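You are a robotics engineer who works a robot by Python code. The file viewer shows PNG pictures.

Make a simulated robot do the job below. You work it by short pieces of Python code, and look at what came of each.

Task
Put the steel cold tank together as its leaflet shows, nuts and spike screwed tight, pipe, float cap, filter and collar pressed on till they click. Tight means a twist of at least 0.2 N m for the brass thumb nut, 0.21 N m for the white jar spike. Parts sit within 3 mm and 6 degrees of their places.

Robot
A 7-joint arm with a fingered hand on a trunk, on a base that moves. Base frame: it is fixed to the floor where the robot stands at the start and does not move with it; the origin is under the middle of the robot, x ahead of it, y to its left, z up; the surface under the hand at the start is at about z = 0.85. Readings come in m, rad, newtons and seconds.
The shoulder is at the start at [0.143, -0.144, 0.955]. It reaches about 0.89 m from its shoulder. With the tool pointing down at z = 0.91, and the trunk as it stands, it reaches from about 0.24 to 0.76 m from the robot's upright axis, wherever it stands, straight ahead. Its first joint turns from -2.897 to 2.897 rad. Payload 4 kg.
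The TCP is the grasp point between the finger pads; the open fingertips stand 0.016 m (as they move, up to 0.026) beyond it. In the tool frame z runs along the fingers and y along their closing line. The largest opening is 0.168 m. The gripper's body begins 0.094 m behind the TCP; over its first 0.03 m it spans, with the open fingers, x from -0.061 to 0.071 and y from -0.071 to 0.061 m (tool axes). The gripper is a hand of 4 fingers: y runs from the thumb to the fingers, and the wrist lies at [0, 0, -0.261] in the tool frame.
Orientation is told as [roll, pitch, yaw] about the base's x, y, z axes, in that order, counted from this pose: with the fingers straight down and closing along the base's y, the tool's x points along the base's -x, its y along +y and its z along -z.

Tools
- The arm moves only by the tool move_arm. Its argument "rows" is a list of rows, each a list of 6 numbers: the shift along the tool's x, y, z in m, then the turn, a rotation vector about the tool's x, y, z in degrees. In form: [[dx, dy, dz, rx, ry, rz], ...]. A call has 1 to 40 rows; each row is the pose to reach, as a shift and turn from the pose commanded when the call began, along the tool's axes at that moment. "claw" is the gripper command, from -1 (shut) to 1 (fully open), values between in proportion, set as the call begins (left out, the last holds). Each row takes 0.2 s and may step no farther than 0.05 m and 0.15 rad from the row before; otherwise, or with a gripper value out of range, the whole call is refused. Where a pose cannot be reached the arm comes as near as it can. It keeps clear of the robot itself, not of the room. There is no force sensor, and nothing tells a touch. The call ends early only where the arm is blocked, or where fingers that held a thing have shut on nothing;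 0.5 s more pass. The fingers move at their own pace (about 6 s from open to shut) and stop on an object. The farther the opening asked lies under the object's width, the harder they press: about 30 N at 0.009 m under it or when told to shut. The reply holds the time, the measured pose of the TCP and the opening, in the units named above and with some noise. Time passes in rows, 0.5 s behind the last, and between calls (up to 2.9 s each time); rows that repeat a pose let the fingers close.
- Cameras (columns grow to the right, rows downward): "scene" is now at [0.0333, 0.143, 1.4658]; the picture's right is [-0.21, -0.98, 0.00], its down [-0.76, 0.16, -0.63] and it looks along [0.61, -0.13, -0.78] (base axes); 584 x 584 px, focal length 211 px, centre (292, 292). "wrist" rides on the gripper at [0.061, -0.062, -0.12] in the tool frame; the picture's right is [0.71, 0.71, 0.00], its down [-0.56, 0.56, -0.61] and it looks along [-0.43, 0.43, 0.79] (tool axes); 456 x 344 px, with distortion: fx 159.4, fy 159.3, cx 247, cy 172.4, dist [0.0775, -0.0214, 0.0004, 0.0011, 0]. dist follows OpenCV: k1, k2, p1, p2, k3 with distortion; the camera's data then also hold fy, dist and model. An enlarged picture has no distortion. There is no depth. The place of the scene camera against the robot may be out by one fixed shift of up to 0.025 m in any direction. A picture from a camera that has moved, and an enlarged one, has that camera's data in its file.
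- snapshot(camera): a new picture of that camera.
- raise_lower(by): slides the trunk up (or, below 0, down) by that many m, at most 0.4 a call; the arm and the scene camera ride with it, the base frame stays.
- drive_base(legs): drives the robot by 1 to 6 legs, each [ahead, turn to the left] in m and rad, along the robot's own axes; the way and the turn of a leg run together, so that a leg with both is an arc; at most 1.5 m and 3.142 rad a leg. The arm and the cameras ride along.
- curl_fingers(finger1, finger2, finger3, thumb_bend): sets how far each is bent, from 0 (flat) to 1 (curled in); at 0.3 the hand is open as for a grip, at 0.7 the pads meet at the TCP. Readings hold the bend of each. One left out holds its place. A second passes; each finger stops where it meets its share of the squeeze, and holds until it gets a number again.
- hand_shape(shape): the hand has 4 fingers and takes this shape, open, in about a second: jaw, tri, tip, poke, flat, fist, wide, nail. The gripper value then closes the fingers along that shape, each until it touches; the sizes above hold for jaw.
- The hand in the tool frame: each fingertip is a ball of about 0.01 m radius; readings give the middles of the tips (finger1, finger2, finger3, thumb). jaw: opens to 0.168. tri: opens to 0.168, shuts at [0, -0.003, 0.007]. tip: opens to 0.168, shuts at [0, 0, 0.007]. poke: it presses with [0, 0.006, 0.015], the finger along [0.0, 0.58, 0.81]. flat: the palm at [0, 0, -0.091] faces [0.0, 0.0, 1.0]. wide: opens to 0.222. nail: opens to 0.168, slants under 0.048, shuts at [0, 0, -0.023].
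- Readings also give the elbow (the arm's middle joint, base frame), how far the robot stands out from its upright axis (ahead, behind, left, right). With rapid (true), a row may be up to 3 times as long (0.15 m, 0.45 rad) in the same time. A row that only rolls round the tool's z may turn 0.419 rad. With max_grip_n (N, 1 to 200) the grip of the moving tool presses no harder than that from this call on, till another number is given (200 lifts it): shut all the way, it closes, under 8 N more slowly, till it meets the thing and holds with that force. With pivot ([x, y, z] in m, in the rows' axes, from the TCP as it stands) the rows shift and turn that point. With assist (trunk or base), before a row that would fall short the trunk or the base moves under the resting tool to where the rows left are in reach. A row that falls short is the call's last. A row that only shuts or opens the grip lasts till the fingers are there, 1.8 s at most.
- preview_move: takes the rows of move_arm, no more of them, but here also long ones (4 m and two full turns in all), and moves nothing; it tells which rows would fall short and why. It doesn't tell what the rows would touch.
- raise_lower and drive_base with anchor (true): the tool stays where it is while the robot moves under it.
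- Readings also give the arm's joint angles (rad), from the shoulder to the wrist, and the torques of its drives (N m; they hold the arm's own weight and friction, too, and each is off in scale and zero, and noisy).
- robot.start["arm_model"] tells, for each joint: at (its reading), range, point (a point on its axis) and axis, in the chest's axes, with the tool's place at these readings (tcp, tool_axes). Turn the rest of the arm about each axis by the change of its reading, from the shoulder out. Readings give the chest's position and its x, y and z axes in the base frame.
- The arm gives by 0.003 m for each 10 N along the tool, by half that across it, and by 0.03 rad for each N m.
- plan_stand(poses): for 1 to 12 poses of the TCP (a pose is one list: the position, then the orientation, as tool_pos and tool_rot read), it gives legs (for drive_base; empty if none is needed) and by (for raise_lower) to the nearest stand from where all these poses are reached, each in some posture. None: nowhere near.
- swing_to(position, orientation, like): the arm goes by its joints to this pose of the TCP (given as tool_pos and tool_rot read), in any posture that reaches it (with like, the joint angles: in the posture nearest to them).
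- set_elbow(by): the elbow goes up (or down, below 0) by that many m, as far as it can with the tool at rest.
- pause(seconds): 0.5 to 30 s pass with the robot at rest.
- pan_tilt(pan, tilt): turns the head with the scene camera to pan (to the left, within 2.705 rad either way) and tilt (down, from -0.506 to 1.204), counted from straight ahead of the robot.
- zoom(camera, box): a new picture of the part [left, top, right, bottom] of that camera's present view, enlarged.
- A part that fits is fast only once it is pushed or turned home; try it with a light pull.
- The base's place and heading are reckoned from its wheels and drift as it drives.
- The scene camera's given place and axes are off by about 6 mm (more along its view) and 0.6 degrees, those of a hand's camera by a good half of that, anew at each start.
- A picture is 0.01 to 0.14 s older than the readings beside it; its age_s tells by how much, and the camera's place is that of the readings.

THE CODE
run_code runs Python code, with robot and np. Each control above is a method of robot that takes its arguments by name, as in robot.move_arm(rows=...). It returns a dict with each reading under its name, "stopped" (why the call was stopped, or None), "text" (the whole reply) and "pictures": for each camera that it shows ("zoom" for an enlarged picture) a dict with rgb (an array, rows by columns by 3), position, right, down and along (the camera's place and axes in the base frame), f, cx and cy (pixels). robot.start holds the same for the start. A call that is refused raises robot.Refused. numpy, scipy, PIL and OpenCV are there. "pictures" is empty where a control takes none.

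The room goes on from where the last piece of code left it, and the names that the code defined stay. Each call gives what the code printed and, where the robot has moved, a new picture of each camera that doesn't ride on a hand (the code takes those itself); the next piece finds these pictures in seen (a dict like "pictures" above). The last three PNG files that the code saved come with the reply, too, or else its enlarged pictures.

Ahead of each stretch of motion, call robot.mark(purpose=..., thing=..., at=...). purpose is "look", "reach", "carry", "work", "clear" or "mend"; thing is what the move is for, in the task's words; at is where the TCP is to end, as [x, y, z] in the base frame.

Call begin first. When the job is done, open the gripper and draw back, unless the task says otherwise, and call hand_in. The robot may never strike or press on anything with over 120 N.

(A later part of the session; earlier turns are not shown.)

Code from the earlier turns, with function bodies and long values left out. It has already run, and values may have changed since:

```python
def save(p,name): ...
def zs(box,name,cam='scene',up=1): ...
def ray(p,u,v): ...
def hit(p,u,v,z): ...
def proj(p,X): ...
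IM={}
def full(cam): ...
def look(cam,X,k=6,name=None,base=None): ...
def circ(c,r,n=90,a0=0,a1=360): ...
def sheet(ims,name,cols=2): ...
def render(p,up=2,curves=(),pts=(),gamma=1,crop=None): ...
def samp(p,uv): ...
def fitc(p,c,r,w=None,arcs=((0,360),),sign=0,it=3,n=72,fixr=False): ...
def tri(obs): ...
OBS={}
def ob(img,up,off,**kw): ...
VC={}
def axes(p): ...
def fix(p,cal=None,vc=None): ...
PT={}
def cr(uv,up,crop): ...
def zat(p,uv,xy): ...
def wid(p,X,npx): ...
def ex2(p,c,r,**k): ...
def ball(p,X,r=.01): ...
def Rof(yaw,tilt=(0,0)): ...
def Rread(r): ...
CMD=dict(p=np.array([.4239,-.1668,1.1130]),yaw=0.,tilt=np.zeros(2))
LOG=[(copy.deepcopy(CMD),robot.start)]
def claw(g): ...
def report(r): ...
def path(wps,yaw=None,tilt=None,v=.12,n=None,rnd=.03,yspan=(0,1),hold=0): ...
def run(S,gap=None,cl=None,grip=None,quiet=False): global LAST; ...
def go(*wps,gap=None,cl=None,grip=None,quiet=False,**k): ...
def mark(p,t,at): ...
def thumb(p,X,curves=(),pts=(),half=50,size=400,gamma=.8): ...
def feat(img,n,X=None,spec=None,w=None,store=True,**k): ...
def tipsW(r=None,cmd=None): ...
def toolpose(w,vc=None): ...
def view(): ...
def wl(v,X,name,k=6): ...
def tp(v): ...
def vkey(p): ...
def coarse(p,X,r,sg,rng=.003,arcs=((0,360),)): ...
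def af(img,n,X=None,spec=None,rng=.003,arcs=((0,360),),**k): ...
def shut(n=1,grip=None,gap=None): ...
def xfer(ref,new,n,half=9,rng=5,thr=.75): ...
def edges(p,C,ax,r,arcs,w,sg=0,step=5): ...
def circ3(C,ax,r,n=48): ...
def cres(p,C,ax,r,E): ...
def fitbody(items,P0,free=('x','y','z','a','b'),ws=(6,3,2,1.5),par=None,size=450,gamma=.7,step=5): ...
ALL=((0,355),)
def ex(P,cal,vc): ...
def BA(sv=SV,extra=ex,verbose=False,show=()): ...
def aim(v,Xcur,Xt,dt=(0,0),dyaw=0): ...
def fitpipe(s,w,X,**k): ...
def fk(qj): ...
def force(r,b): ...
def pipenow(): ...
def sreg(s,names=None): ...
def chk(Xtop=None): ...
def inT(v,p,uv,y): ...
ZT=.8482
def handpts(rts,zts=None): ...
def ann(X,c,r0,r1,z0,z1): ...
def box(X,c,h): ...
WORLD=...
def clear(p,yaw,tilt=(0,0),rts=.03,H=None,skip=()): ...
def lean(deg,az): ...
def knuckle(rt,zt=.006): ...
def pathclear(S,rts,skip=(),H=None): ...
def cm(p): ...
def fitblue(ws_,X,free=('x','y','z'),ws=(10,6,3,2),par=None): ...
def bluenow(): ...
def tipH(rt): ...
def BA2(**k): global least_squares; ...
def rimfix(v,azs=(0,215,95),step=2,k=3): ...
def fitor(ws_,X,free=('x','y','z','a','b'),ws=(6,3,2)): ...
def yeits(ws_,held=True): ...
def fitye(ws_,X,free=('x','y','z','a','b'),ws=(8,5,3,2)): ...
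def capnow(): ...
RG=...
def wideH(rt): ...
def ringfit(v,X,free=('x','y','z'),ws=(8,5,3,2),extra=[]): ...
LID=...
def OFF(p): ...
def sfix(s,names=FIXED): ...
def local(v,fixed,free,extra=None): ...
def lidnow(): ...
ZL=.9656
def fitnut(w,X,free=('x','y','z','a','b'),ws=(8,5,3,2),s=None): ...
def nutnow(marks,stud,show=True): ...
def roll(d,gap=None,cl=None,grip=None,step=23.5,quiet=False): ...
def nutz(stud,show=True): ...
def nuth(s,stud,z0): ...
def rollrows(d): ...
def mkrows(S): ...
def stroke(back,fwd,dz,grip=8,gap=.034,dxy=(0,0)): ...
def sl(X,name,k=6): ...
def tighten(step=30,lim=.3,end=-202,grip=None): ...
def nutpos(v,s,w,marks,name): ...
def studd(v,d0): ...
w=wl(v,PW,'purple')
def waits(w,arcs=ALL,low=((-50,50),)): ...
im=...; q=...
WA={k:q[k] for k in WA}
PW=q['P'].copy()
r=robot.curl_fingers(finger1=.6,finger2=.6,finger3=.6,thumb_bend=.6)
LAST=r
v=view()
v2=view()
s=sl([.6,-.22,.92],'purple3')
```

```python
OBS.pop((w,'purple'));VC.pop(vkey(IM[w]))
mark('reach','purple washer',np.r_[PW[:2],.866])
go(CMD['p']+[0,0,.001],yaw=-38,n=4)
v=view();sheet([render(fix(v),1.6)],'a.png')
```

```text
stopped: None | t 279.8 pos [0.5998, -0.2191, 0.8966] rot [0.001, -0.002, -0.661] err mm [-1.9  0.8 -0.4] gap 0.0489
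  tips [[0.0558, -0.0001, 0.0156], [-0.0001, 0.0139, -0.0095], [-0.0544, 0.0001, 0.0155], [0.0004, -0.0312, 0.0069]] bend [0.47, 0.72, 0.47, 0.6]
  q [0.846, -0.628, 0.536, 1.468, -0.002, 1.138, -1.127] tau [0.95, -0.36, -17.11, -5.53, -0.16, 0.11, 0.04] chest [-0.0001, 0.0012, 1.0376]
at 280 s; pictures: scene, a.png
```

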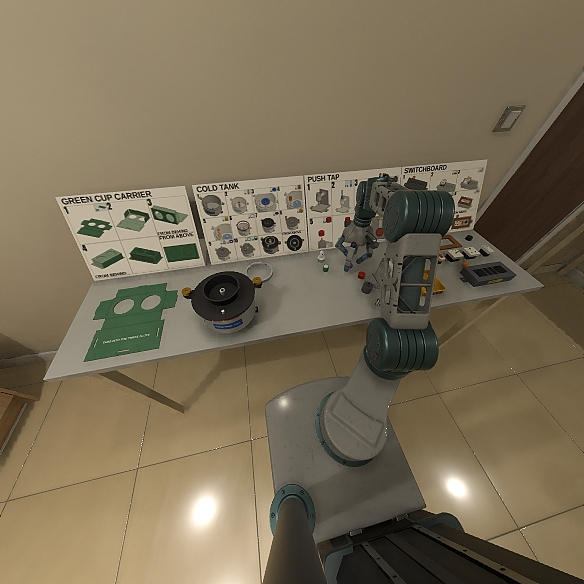

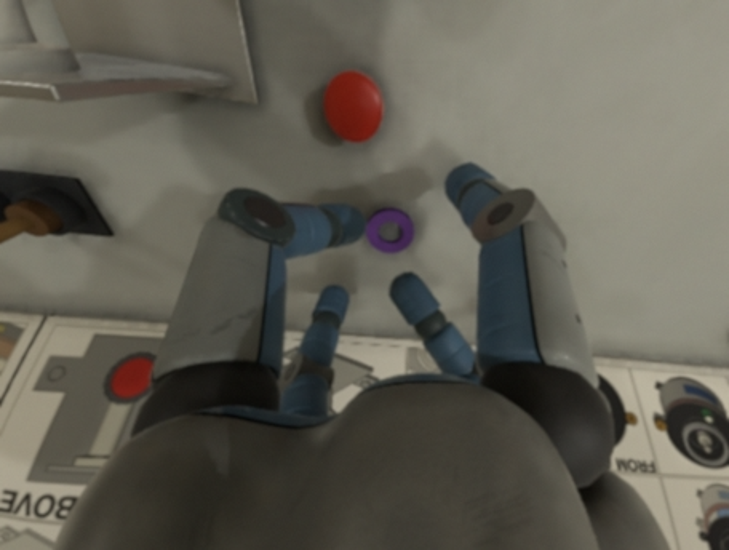

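```python
p=fix(v)
for n,uv,z in [('base corner',(258,102),.852),('gusset toe',(225,78),.852),('plate top corner',(55,100),.943)]:print(n,hit(p,uv[0]/1.6,uv[1]/1.6,z))
t,R=tp(v)
for rt,zt in [(.04,.016),(.06,.016),(.094,.007),(.1,.005)]:
    P,L=handpts([rt]*4,[zt]*4);print(rt,clear(t,CMD['yaw'],H=(P,L)))
print(t+R@[0,-.094,.007],t+R@[0,-.077,-.05])
```

```text
base corner [ 0.5375 -0.2971  0.852 ]
gusset toe [ 0.53   -0.3106  0.852 ]
plate top corner [ 0.5309 -0.3027  0.943 ]
w81 tool [ 0.6015 -0.2212  0.8959] minus cmd mm [-0.22 -1.23 -1.06] rot mrad [-0.4 -2.8  2.1]
0.04 (0.0179, 'misc', 'd3')
0.06 (0.0133, 'misc', 'd3')
0.094 (0.0063, 'tap', 'd3')
0.1 (0.0003, 'tap', 'd3')
[ 0.5438 -0.2954  0.8888] [ 0.5541 -0.2819  0.9458]
at 280 s; pictures: none, as the robot has not moved
```

```python
WORLD['tap']=lambda X:np.minimum(box(X,[.53,-.341,.895],[.004,.038,.048]),ann(X,[.465,-.34],0,.02,ZT,.95))
c=CMD['p']+[-.003,-.006,.005];print([clear(c,-25,H=handpts([rt]*4,[zt]*4)) for rt,zt in [(.04,.016),(.06,.016),(.094,.007),(.1,.005)]])
mark('mend','purple washer',c)
go(c,yaw=-25,n=3,quiet=True)
r=robot.hand_shape(shape='jaw');print(r['fingertips'],r['stopped'])
mark('reach','purple washer',np.r_[PW[:2],.866])
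go(cm(np.r_[PW[:2],.887]),n=20,gap=.044,grip=30);B0=LAST
v=view();w=wl(v,PW,'purple');t,R=tp(v)
WA=dict(r=.0168,ri=.0089,h=-.0048)
im0=af(w,'purple',spec=(.0168,1),rng=.004,arcs=((100,260),),fixr=True) 
sheet([render(fix(v),1.4),render(fix(w),1.4,[circ(PW,.009,20),circ(PW,.017,30)]),im0],'a.png',3)
```

```text
[(0.024, 'tap', 'k3'), (0.0195, 'tap', 'k3'), (0.0138, 'spike', 'd1'), (0.0079, 'spike', 'd1')]
[[0.0914, -0.0003, 0.0074], [0.0001, 0.0896, 0.0081], [-0.0922, -0.0012, 0.007], [0.0001, -0.0921, 0.0075]] None
stopped: None | t 287.9 pos [0.6001, -0.2182, 0.8871] rot [0.002, -0.001, -0.434] err mm [-1.6  1.5 -0.9] gap 0.0434
  tips [[0.0315, 0.0, 0.0074], [0.0003, 0.0306, 0.0066], [-0.0307, -0.0005, 0.0068], [-0.0003, -0.032, 0.0068]] bend [0.6, 0.6, 0.6, 0.6]
  q [0.901, -0.7, 0.565, 1.45, -0.002, 1.122, -1.335] tau [0.49, -0.44, -17.6, -5.32, -0.11, 0.06, 0.09] chest [-0.0004, 0.0002, 1.0363]
w82 tool [ 0.6013 -0.2187  0.8877] minus cmd mm [-0.41  1.04 -0.33] rot mrad [ 1.6 -3.9  1.1]
  coarse [-0.4 -0.8] w82_purple purple shift mm [-0.02  0.19] r 16.8 e 0.33
at 288 s; pictures: scene, a.png
```

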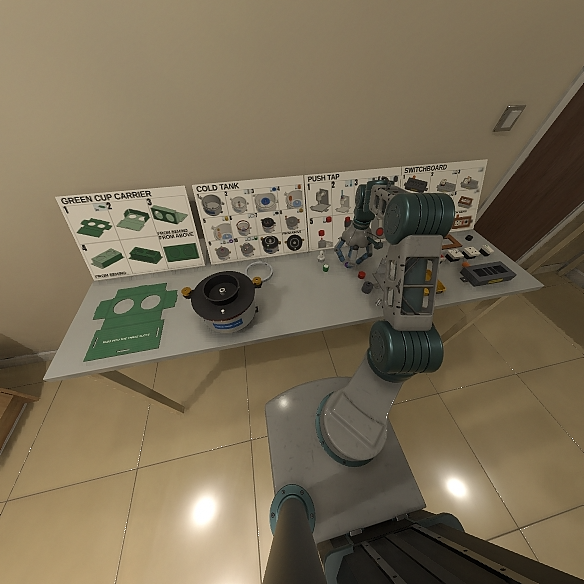

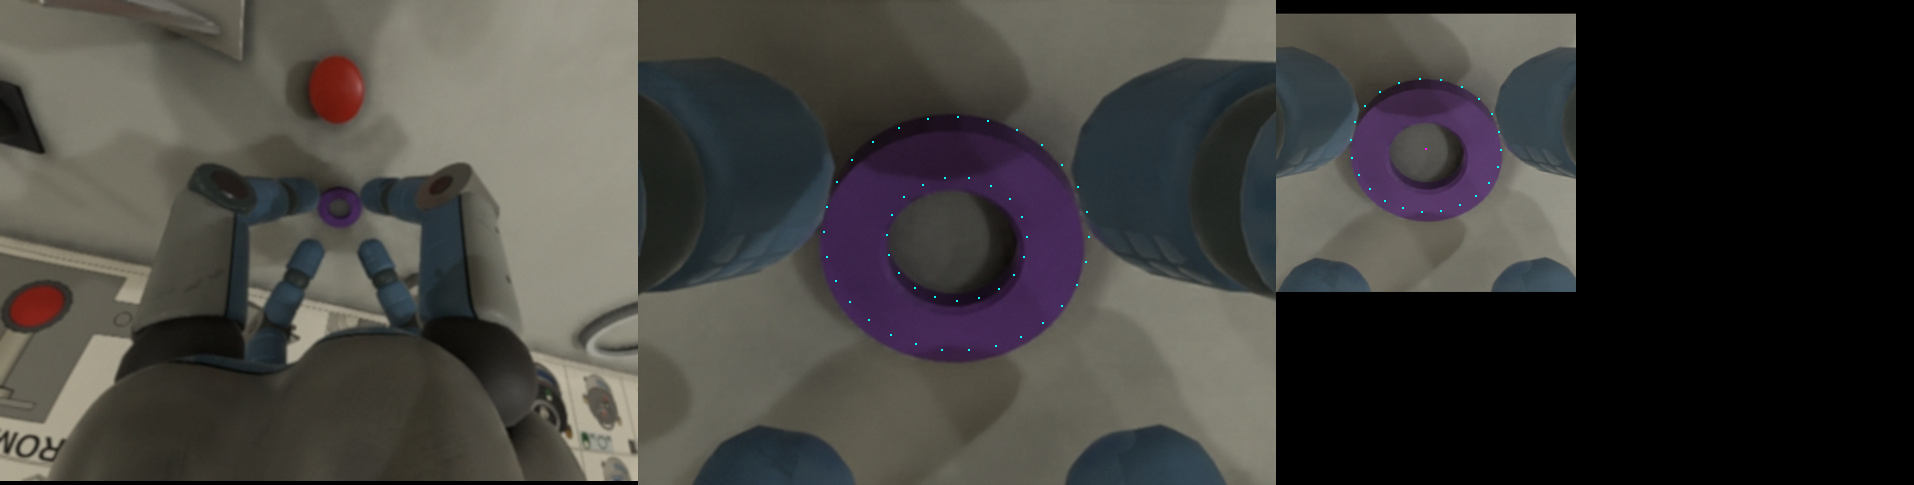

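```python
OBS.pop((w,'purple'))
q,im=fitbody(waits(w),PW+[.002,.0005,0],free=('x','y','r','ri','h'),par=WA,ws=(4,3,2,1.5),size=600)
q2,im2=fitbody(waits('s0_small'),PW,free=('x','y','r','ri','h'),par=WA,ws=(2,1.5),size=600)
q3,im3=fitbody(waits('w78_purple'),PW+[0,-.0016,0],free=('x','y','r','ri','h'),par=WA,ws=(4,3,2,1.5),size=600)
print('washer - tcp',q['P']-t);sheet(im+im2+im3,'a.png',3)
```

```text
fit {'x': (0.60334, 2e-05), 'y': (-0.2198, 2e-05), 'r': (0.01705, 2e-05), 'ri': (0.00937, 2e-05), 'h': (-0.0055, 9e-05)} med 0.21 n [54, 68, 21, 20]
fit {'x': (0.60149, 7e-05), 'y': (-0.22, 7e-05), 'r': (0.01702, 6e-05), 'ri': (0.00902, 9e-05), 'h': (-0.00468, 0.00013)} med 0.2 n [72, 69, 21, 21]
fit {'x': (0.60188, 2e-05), 'y': (-0.22165, 2e-05), 'r': (0.01715, 3e-05), 'ri': (0.00844, 2e-05), 'h': (-0.00329, 7e-05)} med 0.18 n [62, 42, 21, 21]
washer - tcp [ 0.002  -0.0011 -0.0335]
at 288 s; pictures: a.png
```

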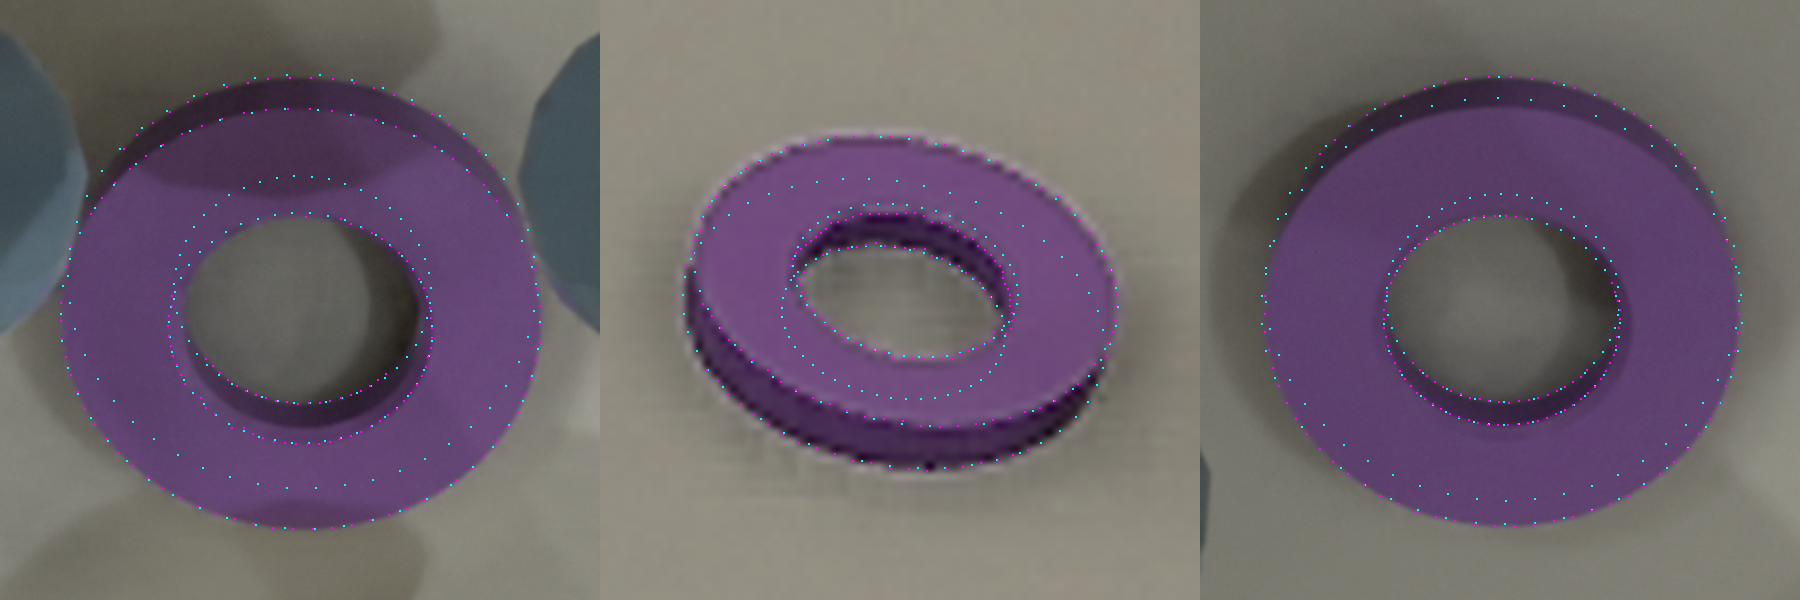

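```python
WA=dict(r=.017,ri=.0094,h=-.005);PW[2]=.8538
def fitwash(v,X,free=('x','y','z'),ws=(8,5,3,2)):
    w=wl(v,X,'wash');t,R=toolpose(v)
    its=[(w,0,'ri',((100,260),(-50,50)),0),(w,0,'r',((-22,22),(72,110),(158,202),(250,288)),0),(w,'h','r',((-18,18),),0)]
    q,im=fitbody(its,X,free=free,par=WA,ws=ws,step=2,size=600);print('in hand',R.T@(q['P']-t));return q,im+[render(IM[w],1.7,gamma=.7)]
mark('reach','purple washer',np.r_[PW[:2],.866])
go(np.r_[CMD['p'][:2]+[.0014,-.0012],.8665],n=5);force(LAST,B0)
v=view();t,R=tp(v);q,imA=fitwash(v,np.r_[t[:2],PW[2]],ws=(6,4,3,2))
if np.linalg.norm((q['P']-t)[:2])<.002:
    shut(grip=5);force(LAST,B0)
v=view();t,R=tp(v);q,imB=fitwash(v,np.r_[t[:2],PW[2]],ws=(6,4,3,2))
sheet(imA+imB,'a.png',2)
```

```text
stopped: None | t 289.1 pos [0.6018, -0.2192, 0.8674] rot [0.001, -0.004, -0.435] err mm [-1.3  1.7  0.9] gap 0.0436
  tips [[0.0315, 0.0, 0.0074], [0.0003, 0.0306, 0.0066], [-0.0307, -0.0005, 0.0068], [-0.0002, -0.0311, 0.0077]] bend [0.6, 0.6, 0.6, 0.6]
  q [0.902, -0.7, 0.599, 1.468, 0.0, 1.072, -1.337] tau [0.52, -0.4, -14.82, -4.43, -0.11, -0.11, 0.03] chest [-0.0008, 0.0002, 1.0365]
  force by the hand N [ 0.7 -0.2 -5.5] twist -0.06
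w83 tool [ 0.6013 -0.2206  0.8677] minus cmd mm [-1.83  0.29  1.22] rot mrad [-1.4 -4.4  0.1]
fit {'x': (0.60163, 0.00014), 'y': (-0.22056, 5e-05), 'z': (0.85278, 0.0002)} med 0.55 n [64, 25, 8]
in hand [-0.0002  0.0002  0.0149]
stopped: None | t 290.9 pos [0.6022, -0.2193, 0.8675] rot [0.002, -0.006, -0.435] err mm [-0.9  1.6  1. ] gap 0.0245
  tips [[0.0202, 0.0003, 0.0052], [0.0002, 0.021, 0.006], [-0.0203, 0.0004, 0.0058], [-0.0001, -0.0202, 0.0065]] bend [0.65, 0.65, 0.65, 0.64]
  q [0.904, -0.7, 0.599, 1.468, -0.002, 1.07, -1.337] tau [0.45, -0.32, -14.86, -4.37, -0.14, 0.2, 0.07] chest [-0.0008, 0.0002, 1.0364]
  force by the hand N [-0.4  0.1 -4.6] twist -0.02
w84 tool [ 0.6017 -0.2207  0.8678] minus cmd mm [-1.41  0.2   1.3 ] rot mrad [-0.9 -6.4  0.8]
fit {'x': (0.60186, 6e-05), 'y': (-0.221, 2e-05), 'z': (0.85393, 9e-05)} med 0.22 n [110, 56, 19]
in hand [-0.0002 -0.0002  0.0139]
at 291 s; pictures: scene, a.png
```

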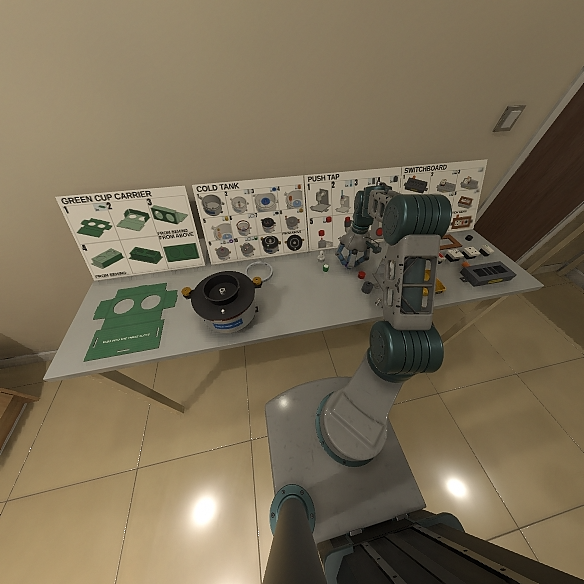

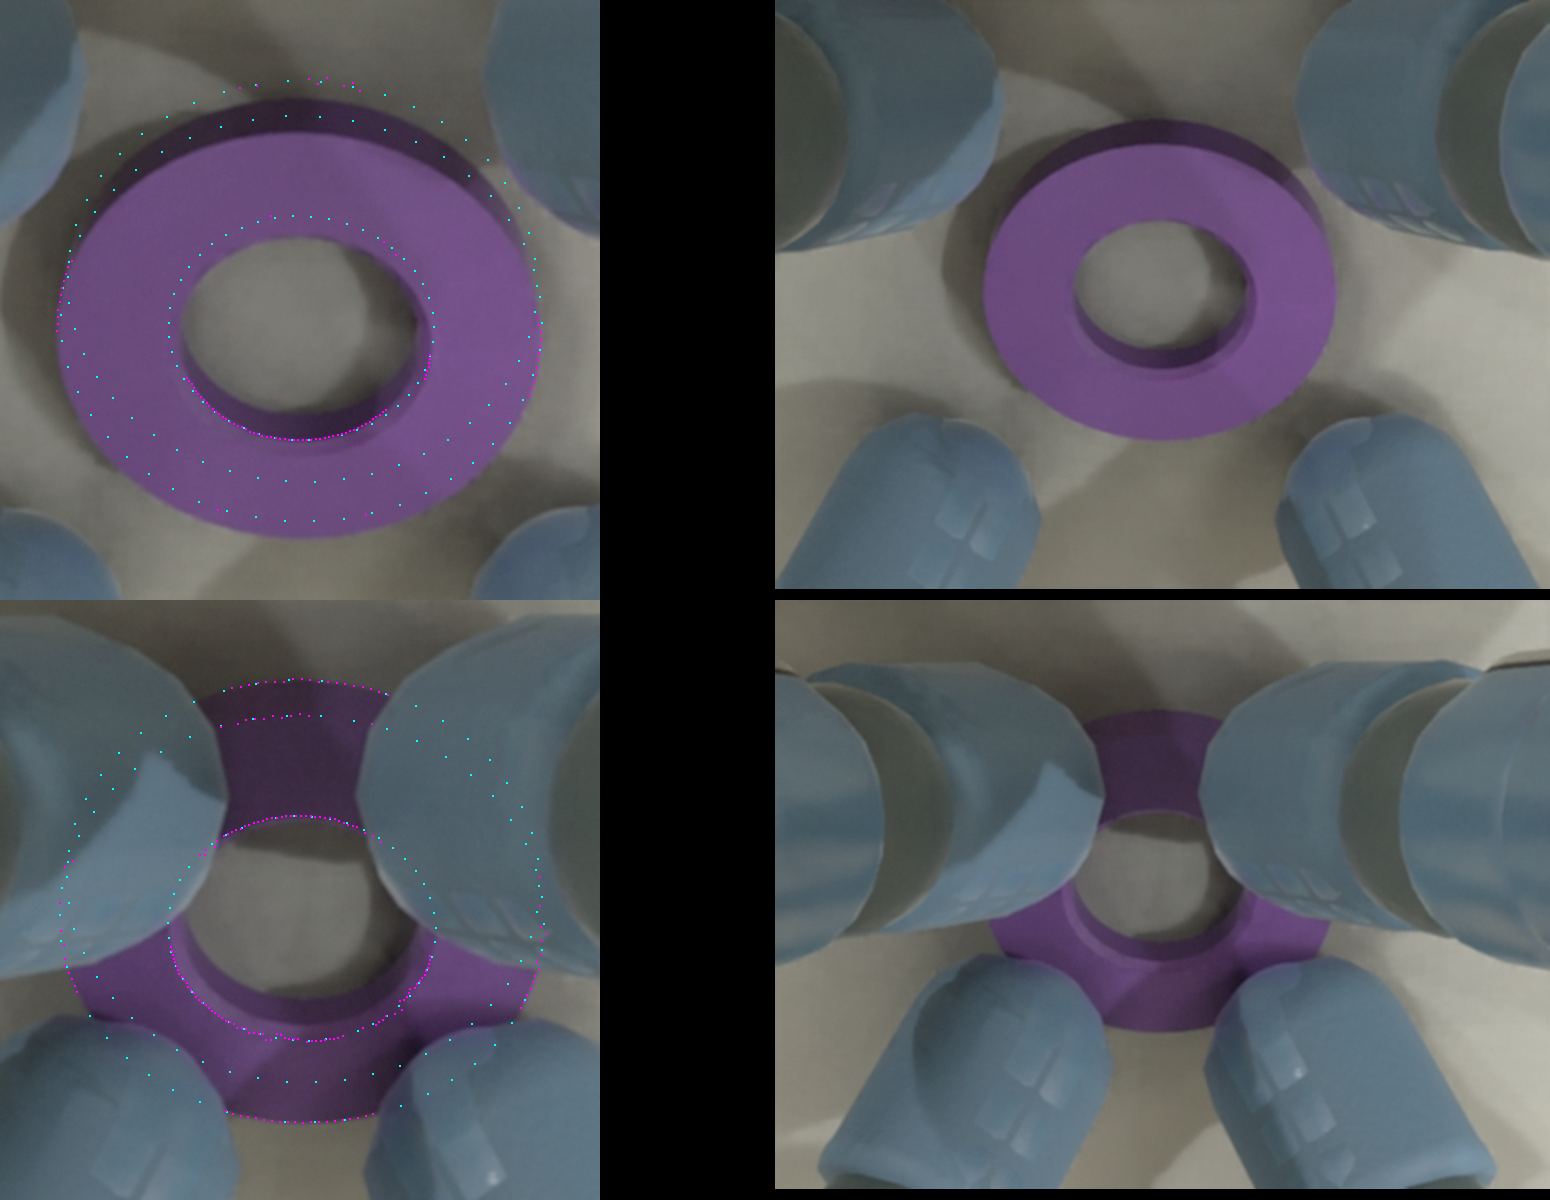

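```python
inh=R.T@(q['P']-t)
mark('carry','purple washer',np.r_[PT['lst'][:2],.989])
go(CMD['p']+[0,0,.016],n=4);force(LAST,B0)
v=view();t,R=tp(v);q,imB=fitwash(v,t+R@inh,ws=(8,5,3,2));s=sl([.6,-.22,.88],'purple')
sheet(imB+[thumb(fix(s),PW+[0,0,.01],[circ(PW,.017,30)],half=70,size=560,gamma=.7)],'a.png',2)
```

```text
stopped: None | t 292.1 pos [0.6009, -0.2198, 0.8824] rot [0.002, -0.004, -0.435] err mm [-2.2  1.1 -0.1] gap 0.0234
  tips [[0.0175, 0.0007, 0.0049], [-0.0002, 0.0165, 0.0051], [-0.0168, 0.0005, 0.0052], [-0.0006, -0.0165, 0.0042]] bend [0.67, 0.67, 0.67, 0.65]
  q [0.895, -0.689, 0.576, 1.45, -0.002, 1.112, -1.339] tau [0.28, -0.23, -17.61, -5.66, -0.07, 0.14, 0.07] chest [-0.0005, 0.0002, 1.0363]
  force by the hand N [-0.3 -0.1  0.8] twist -0.02
w85 tool [ 0.6029 -0.2211  0.8827] minus cmd mm [-0.19 -0.2   0.15] rot mrad [ 1.4 -3.8 -0.2]
fit {'x': (0.60316, 6e-05), 'y': (-0.22173, 3e-05), 'z': (0.86712, 0.00011)} med 0.34 n [87, 52, 19]
in hand [-0.0004 -0.0005  0.0155]
at 292 s; pictures: scene, a.png
```

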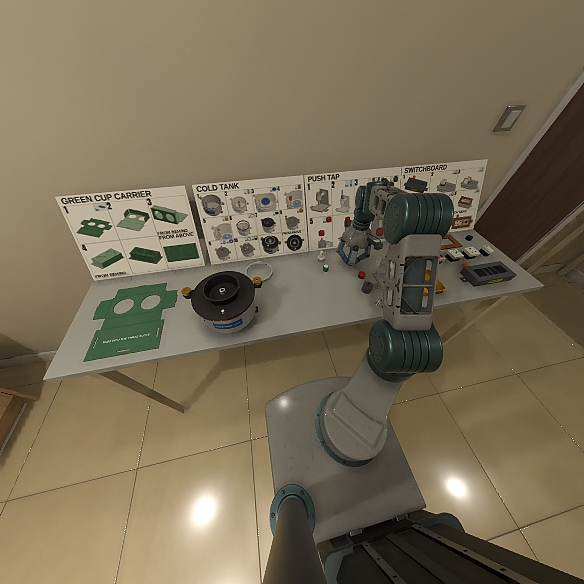

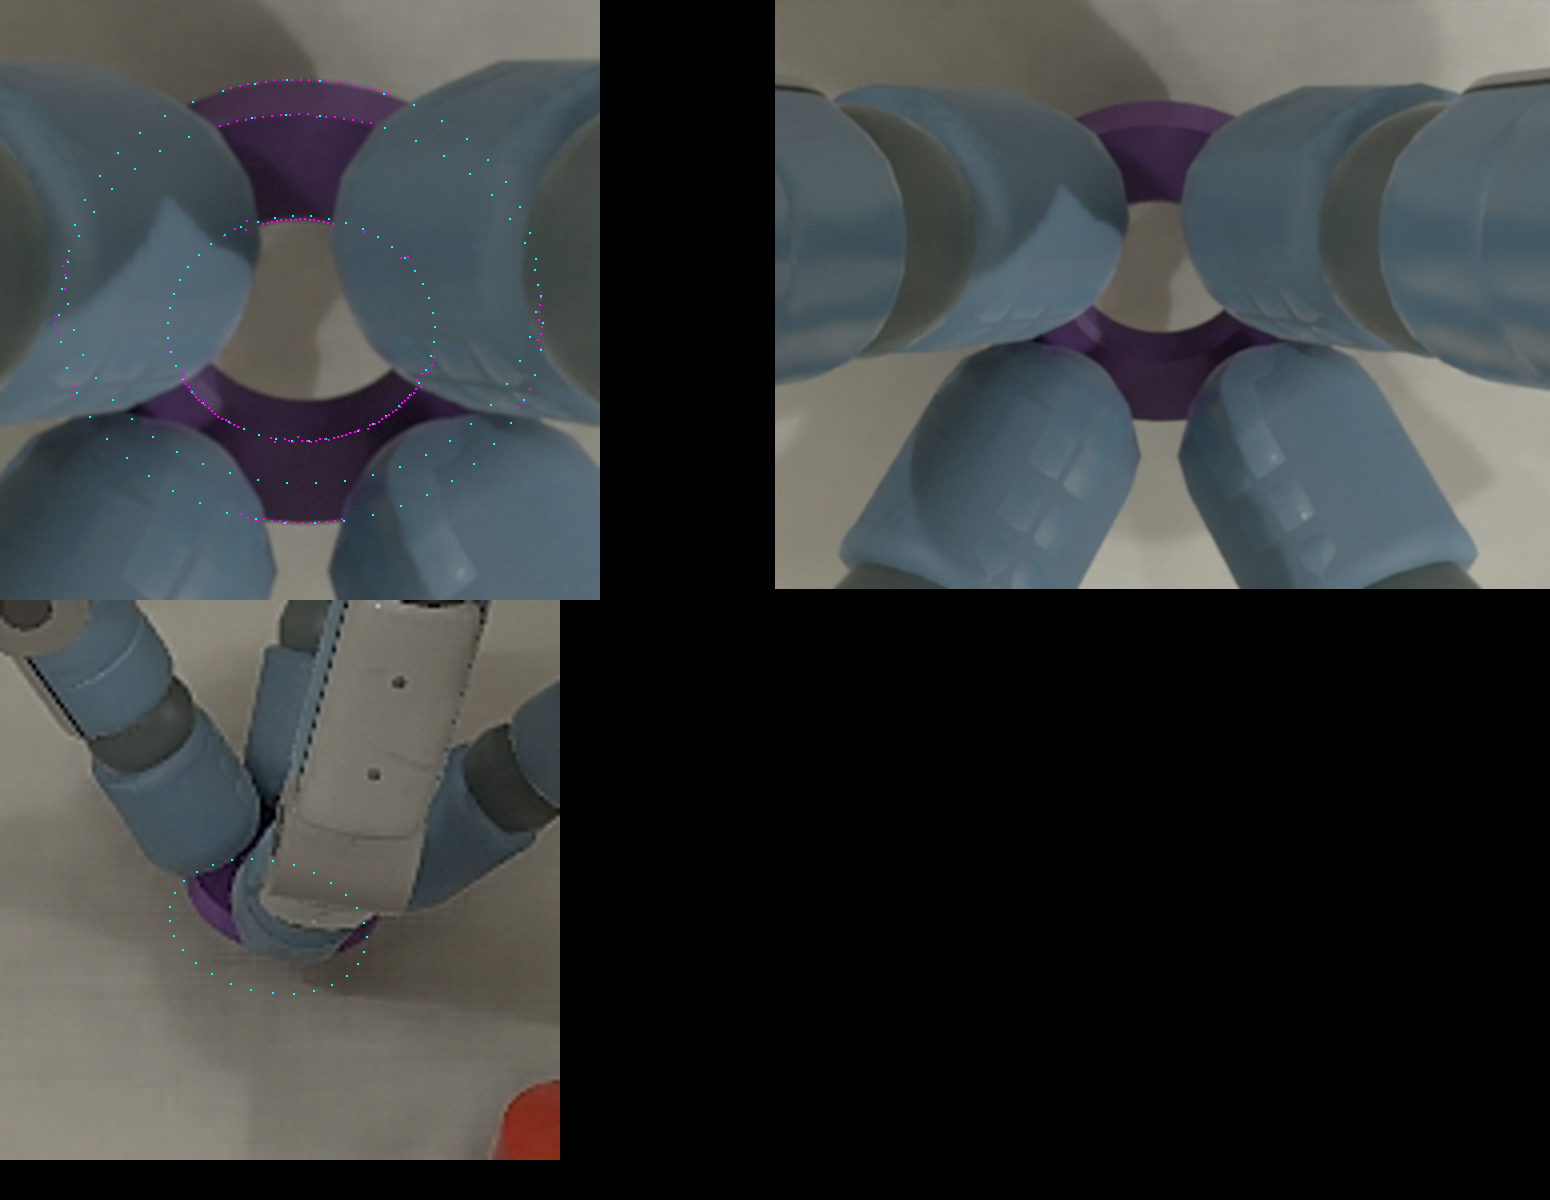

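```python
inh=R.T@(q['P']-t);print(LAST['text'])
go(CMD['p']+[0,0,.004],n=8)
v=view();t,R=tp(v);q,imB=fitwash(v,t+R@inh,ws=(8,5,3,2))
sheet(imB,'a.png',2)
```

```text
time: 292.1
tool_pos: [0.6009, -0.2198, 0.8824]
tool_rot: [0.002, -0.004, -0.435]
finger_gap: 0.0234
shape: jaw
bend: [0.67, 0.67, 0.67, 0.65]
fingertips: [[0.0175, 0.0007, 0.0049], [-0.0002, 0.0165, 0.0051], [-0.0168, 0.0005, 0.0052], [-0.0006, -0.0165, 0.0042]]
joint angles: [0.895, -0.689, 0.576, 1.45, -0.002, 1.112, -1.339]
joint torques: [0.28, -0.23, -17.61, -5.66, -0.07, 0.14, 0.07]
elbow: [0.3336, -0.1635, 1.2409]
joints allow a turn about the tool's z of: [4.538, -1.745]
trunk travel left (down, up): [-0.521, 0.069]
robot x, y, heading: [-0.0003, 0.0027, 0.001]
stands out: [0.669, 0.255, 0.267, 0.288]
chest position: [-0.0005, 0.0002, 1.0363]
chest axes: [[1.0, 0.0, 0.0], [0.0, 1.0, 0.0], [0.0, 0.0, 1.0]]
head pan, tilt: [-0.211, 0.89]
stopped: None | t 294.0 pos [0.601, -0.221, 0.8867] rot [0.002, -0.004, -0.435] err mm [-2.1 -0.1  0.2] gap 0.0234
  tips [[0.0175, 0.0007, 0.0049], [-0.0002, 0.0165, 0.0051], [-0.0168, 0.0005, 0.0052], [-0.0006, -0.0165, 0.0042]] bend [0.67, 0.67, 0.67, 0.65]
  q [0.894, -0.686, 0.571, 1.445, -0.002, 1.122, -1.34] tau [0.19, -0.21, -17.78, -5.6, -0.15, 0.13, 0.05] chest [-0.0005, 0.0001, 1.0363]
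w86 tool [ 0.6027 -0.2205  0.8854] minus cmd mm [-0.4   0.43 -1.05] rot mrad [ 1.2 -2.6  1.7]
fit {'x': (0.60303, 6e-05), 'y': (-0.22109, 3e-05), 'z': (0.86976, 0.00011)} med 0.27 n [75, 49, 19]
in hand [-0.0005 -0.0005  0.0157]
at 294 s; pictures: scene, a.png
```

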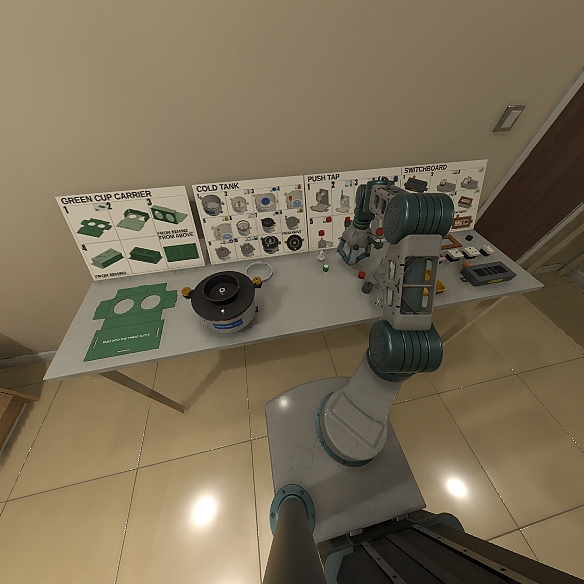

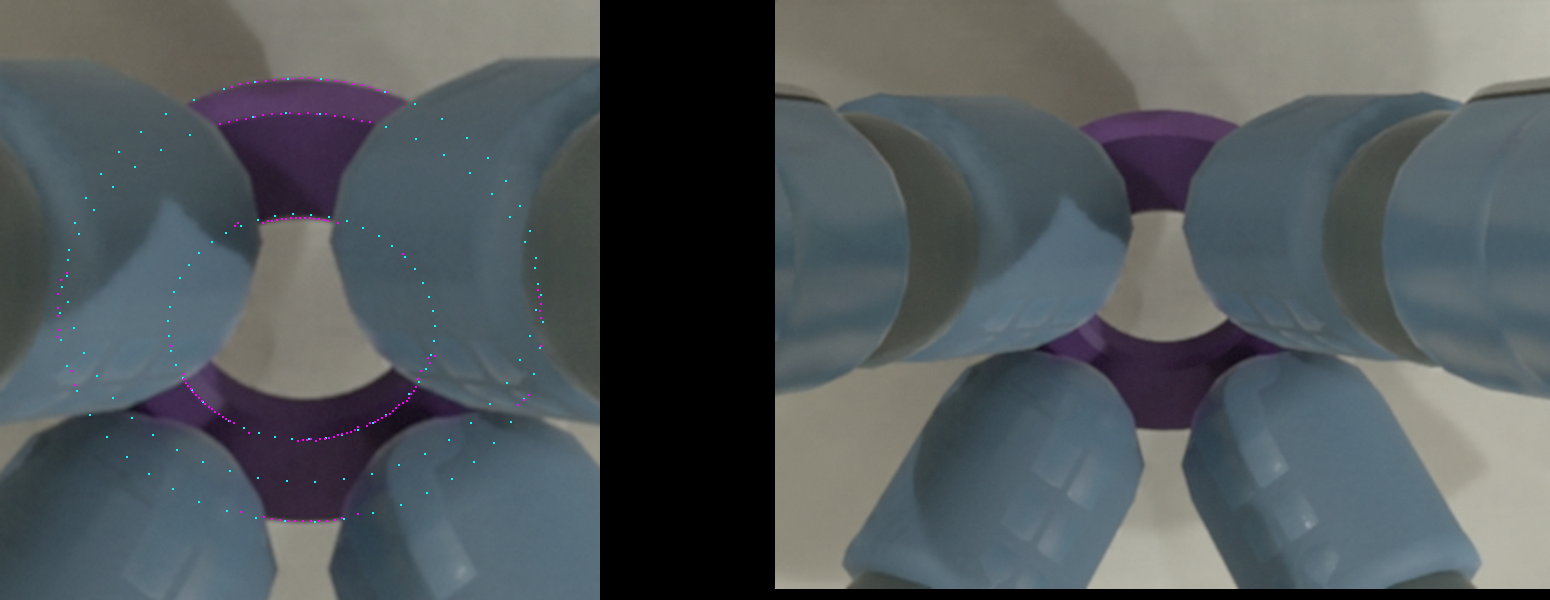

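```python
a,b=IM['w85_wash'],IM['w86_wash']
def shiftof(a,b,u,half=14):
    g=np.array([[i,j] for i in range(-half,half+1) for j in range(-half,half+1)],float);u=np.array(u,float);u2=(u-[a['cx'],a['cy']])*b['f']/a['f']+[b['cx'],b['cy']]
    A=samp(a,u+g).ravel();A=(A-A.mean())/A.std()
    sc=lambda d:(lambda B:-np.mean(A*(B-B.mean())/B.std()))(samp(b,u2+[0,d]+g).ravel())
    return min(np.arange(-8,8,.1),key=sc)
print([round(shiftof(a,b,u),1) for u in [(225,66),(225,195),(225,247),(130,50),(300,50)]])
inh=R.T@(q['P']-t);LS=PT['lst'].copy()
S=path([np.r_[CMD['p'][:2],.94],[.53,-.02,1.03],cm(np.r_[LS[:2],1.045]),cm(np.r_[LS[:2],1.0075])],yaw=61,v=.11,yspan=(.2,.85),rnd=.03);print(len(S),pathclear(S,.017))
print(min(min(WORLD[n](circ(s[:3]-[0,0,.021],.017,24)).min() for n in WORLD) for s in S[:-2]))
pv=robot.preview_move(rows=mkrows(S))['text'];print(pv);assert pv.startswith('every')
mark('carry','purple washer',np.r_[LS[:2],.989])
run(S);B0=LAST
v=view();t,R=tp(v);q,imB=fitwash(v,t+R@inh,ws=(8,5,3,2));s=sl([.45,.27,.97],'tank');sfix(s,['lab1','lab2'])
sheet([imB[0],render(fix(v+'_wash'),1.7,[circ(LS,.0049,16),circ(LS,.0075,24)],gamma=.7),thumb(fix(s),LS,[circ(LS,.0049,16)],half=70,size=560,gamma=.7),render(fix(v),1.6)],'a.png',2)
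```

```text
[np.float64(0.3), np.float64(-0.1), np.float64(-0.0), np.float64(-1.5), np.float64(-0.0)]
28 ((0.0113, 'lid', 'd3'), 27)
0.023655085341117103
every row is in reach
fingertips at the last pose, as now bent (base frame): [[0.446, 0.255, 1.003], [0.44, 0.278, 1.003], [0.463, 0.285, 1.003], [0.469, 0.261, 1.003]]
stopped: None | t 300.0 pos [0.455, 0.2702, 1.0081] rot [0.0, -0.002, 1.062] err mm [-0.9  1.3 -0.4] gap 0.0234
  tips [[0.0175, 0.0007, 0.0049], [-0.0002, 0.0165, 0.0051], [-0.0168, 0.0005, 0.0052], [-0.0006, -0.0165, 0.0042]] bend [0.67, 0.67, 0.67, 0.65]
  q [0.311, -1.246, 0.29, 1.442, 0.002, 1.41, -1.698] tau [1.37, -0.55, -14.54, -5.46, -0.23, 0.03, 0.09] chest [0.0004, 0.0002, 1.0369]
w87 tool [0.4541 0.2687 1.0074] minus cmd mm [-1.85 -0.2  -1.15] rot mrad [ 0.4  0.7 -3.5]
fit {'x': (0.4547, 3e-05), 'y': (0.26871, 7e-05), 'z': (0.99184, 0.00012)} med 0.41 n [89, 53, 18]
in hand [-0.0004 -0.0005  0.0155]
xfer lab1 [1.66 2.78] 0.98
xfer lab2 [1.24 2.85] 0.98
at 300 s; pictures: scene, a.png
```

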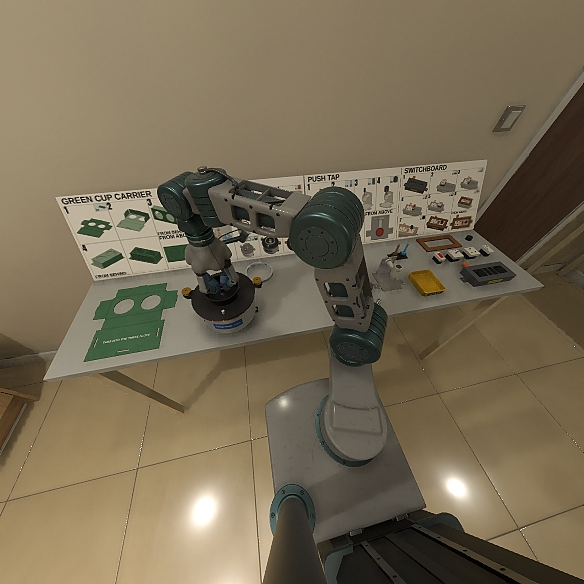

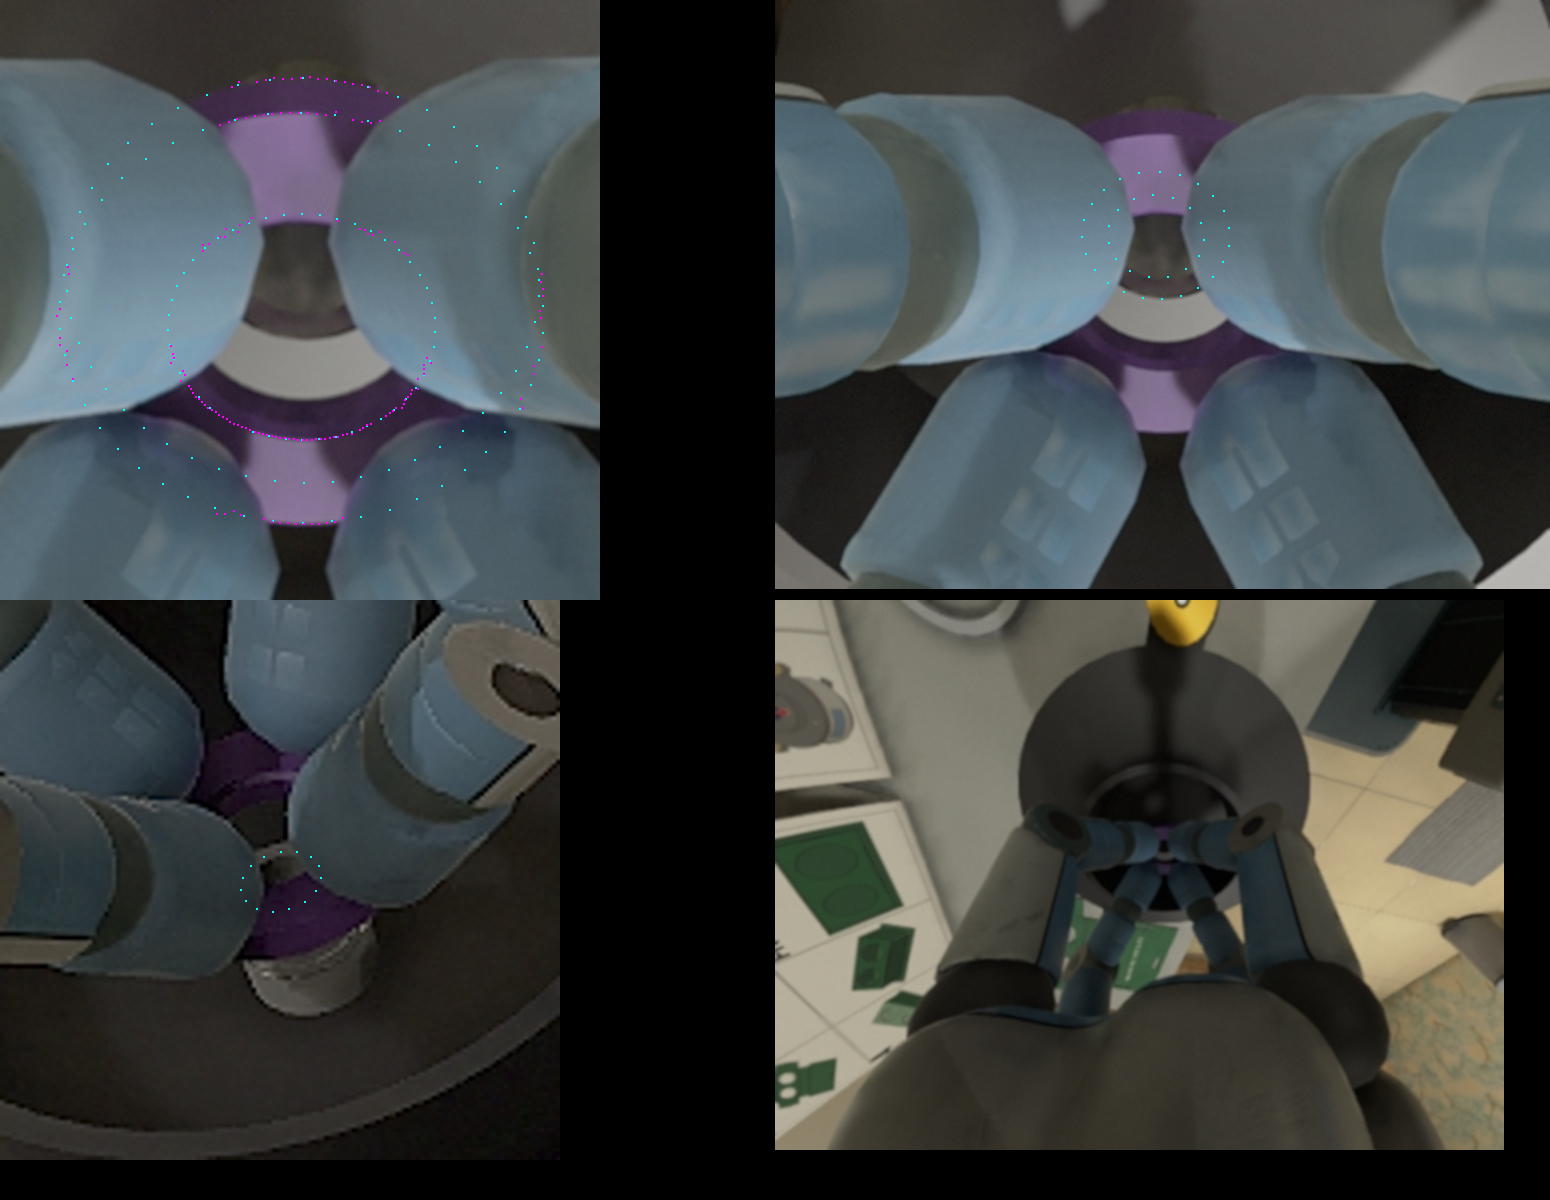

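```python
print([k for k in IM if 'lst' in k or 'lid' in k],LID)
w=v+'_wash';qw=q
qs,im1=fitbody([(w,0,'r',((135,225),),0)],LS+[-.001,0,0],free=('x','y'),par=dict(r=.0075),ws=(6,4,2),step=2)
qs2,_=fitbody([(w,0,'r',((135,225),),0)],LS+[-.001,0,0],free=('x','y','r'),par=dict(r=.0075),ws=(6,4,2),step=2)
w2=wl(v,LS+[.005,-.02,0],'lid',2)
ql,im2=fitbody([(w2,ZL-.9961,'R',((-100,-15),(10,100)),0),(w2,0,'r',((-30,30),(150,210)),0),(w2,0,'ri',((-30,30),(155,205)),0)],np.r_[LS[:2],.9961],free=('x','y','z'),par=dict(R=.0945,r=.053,ri=.0488),ws=(4,3,2),step=2,size=700)
qt,im3=fitbody([('s67_tank',0,'ri',ALL,0),('s67_tank',0,'r',((100,260),),0),('s67_tank',-.0163,'rb',((-70,70),),0)],LS,free=('x','y','ri','r','rb'),par=dict(ri=.0049,r=.0075,rb=.0075),ws=(3,2,1.5))
print('washer-stub',qw['P']-qs['P'],'washer-lid',qw['P']-ql['P'])
sheet(im1+im2+im3+[thumb(fix(k),PT['lstub'],[],half=100,size=450,gamma=.9) for k in IM if 'lstub' in k][:3],'a.png',3) if False else sheet(im1+im2+im3,'a.png',2)
```

```text
['s0_lid', 'w0_lid', 'w1_lstub', 'w3_lstub', 'w10_lstub', 'w11_lstub', 's43_lid', 'w44_lstub', 'w53_lst'] {'x': np.float64(0.451227063604845), 'y': np.float64(-0.02091004455850943), 'z': np.float64(0.8697499472065296), 'a': 0.0, 'b': 0.0, 'hc': np.float64(0.01391035299329225), 'rc': np.float64(0.052984279870145236), 'ri': np.float64(0.04874896925853638), 'hp': np.float64(-0.015911496076233503), 'rp': np.float64(0.0945548959874517), 'hb': np.float64(-0.020580801411934333), 'hf': np.float64(-0.024398702717338867), 'P': array([ 0.4512, -0.0209,  0.8697]), 'ax': array([0., 0., 1.])}
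fit {'x': (0.45473, 5e-05), 'y': (0.26851, 2e-05)} med 0.18 n [44]
fit {'x': (0.45484, 6e-05), 'y': (0.26786, 0.00027), 'r': (0.00812, 0.00025)} med 0.09 n [42]
fit {'x': (0.4546, 4e-05), 'y': (0.26864, 3e-05), 'z': (0.99625, 9e-05)} med 0.17 n [64, 30, 51]
fit {'x': (0.45531, 5e-05), 'y': (0.26839, 5e-05), 'ri': (0.00489, 4e-05), 'r': (0.00725, 8e-05), 'rb': (0.00779, 0.0001)} med 0.14 n [72, 33, 28]
washer-stub [-0.      0.0002  0.0102] washer-lid [ 0.0001  0.0001 -0.0044]
at 300 s; pictures: a.png
```

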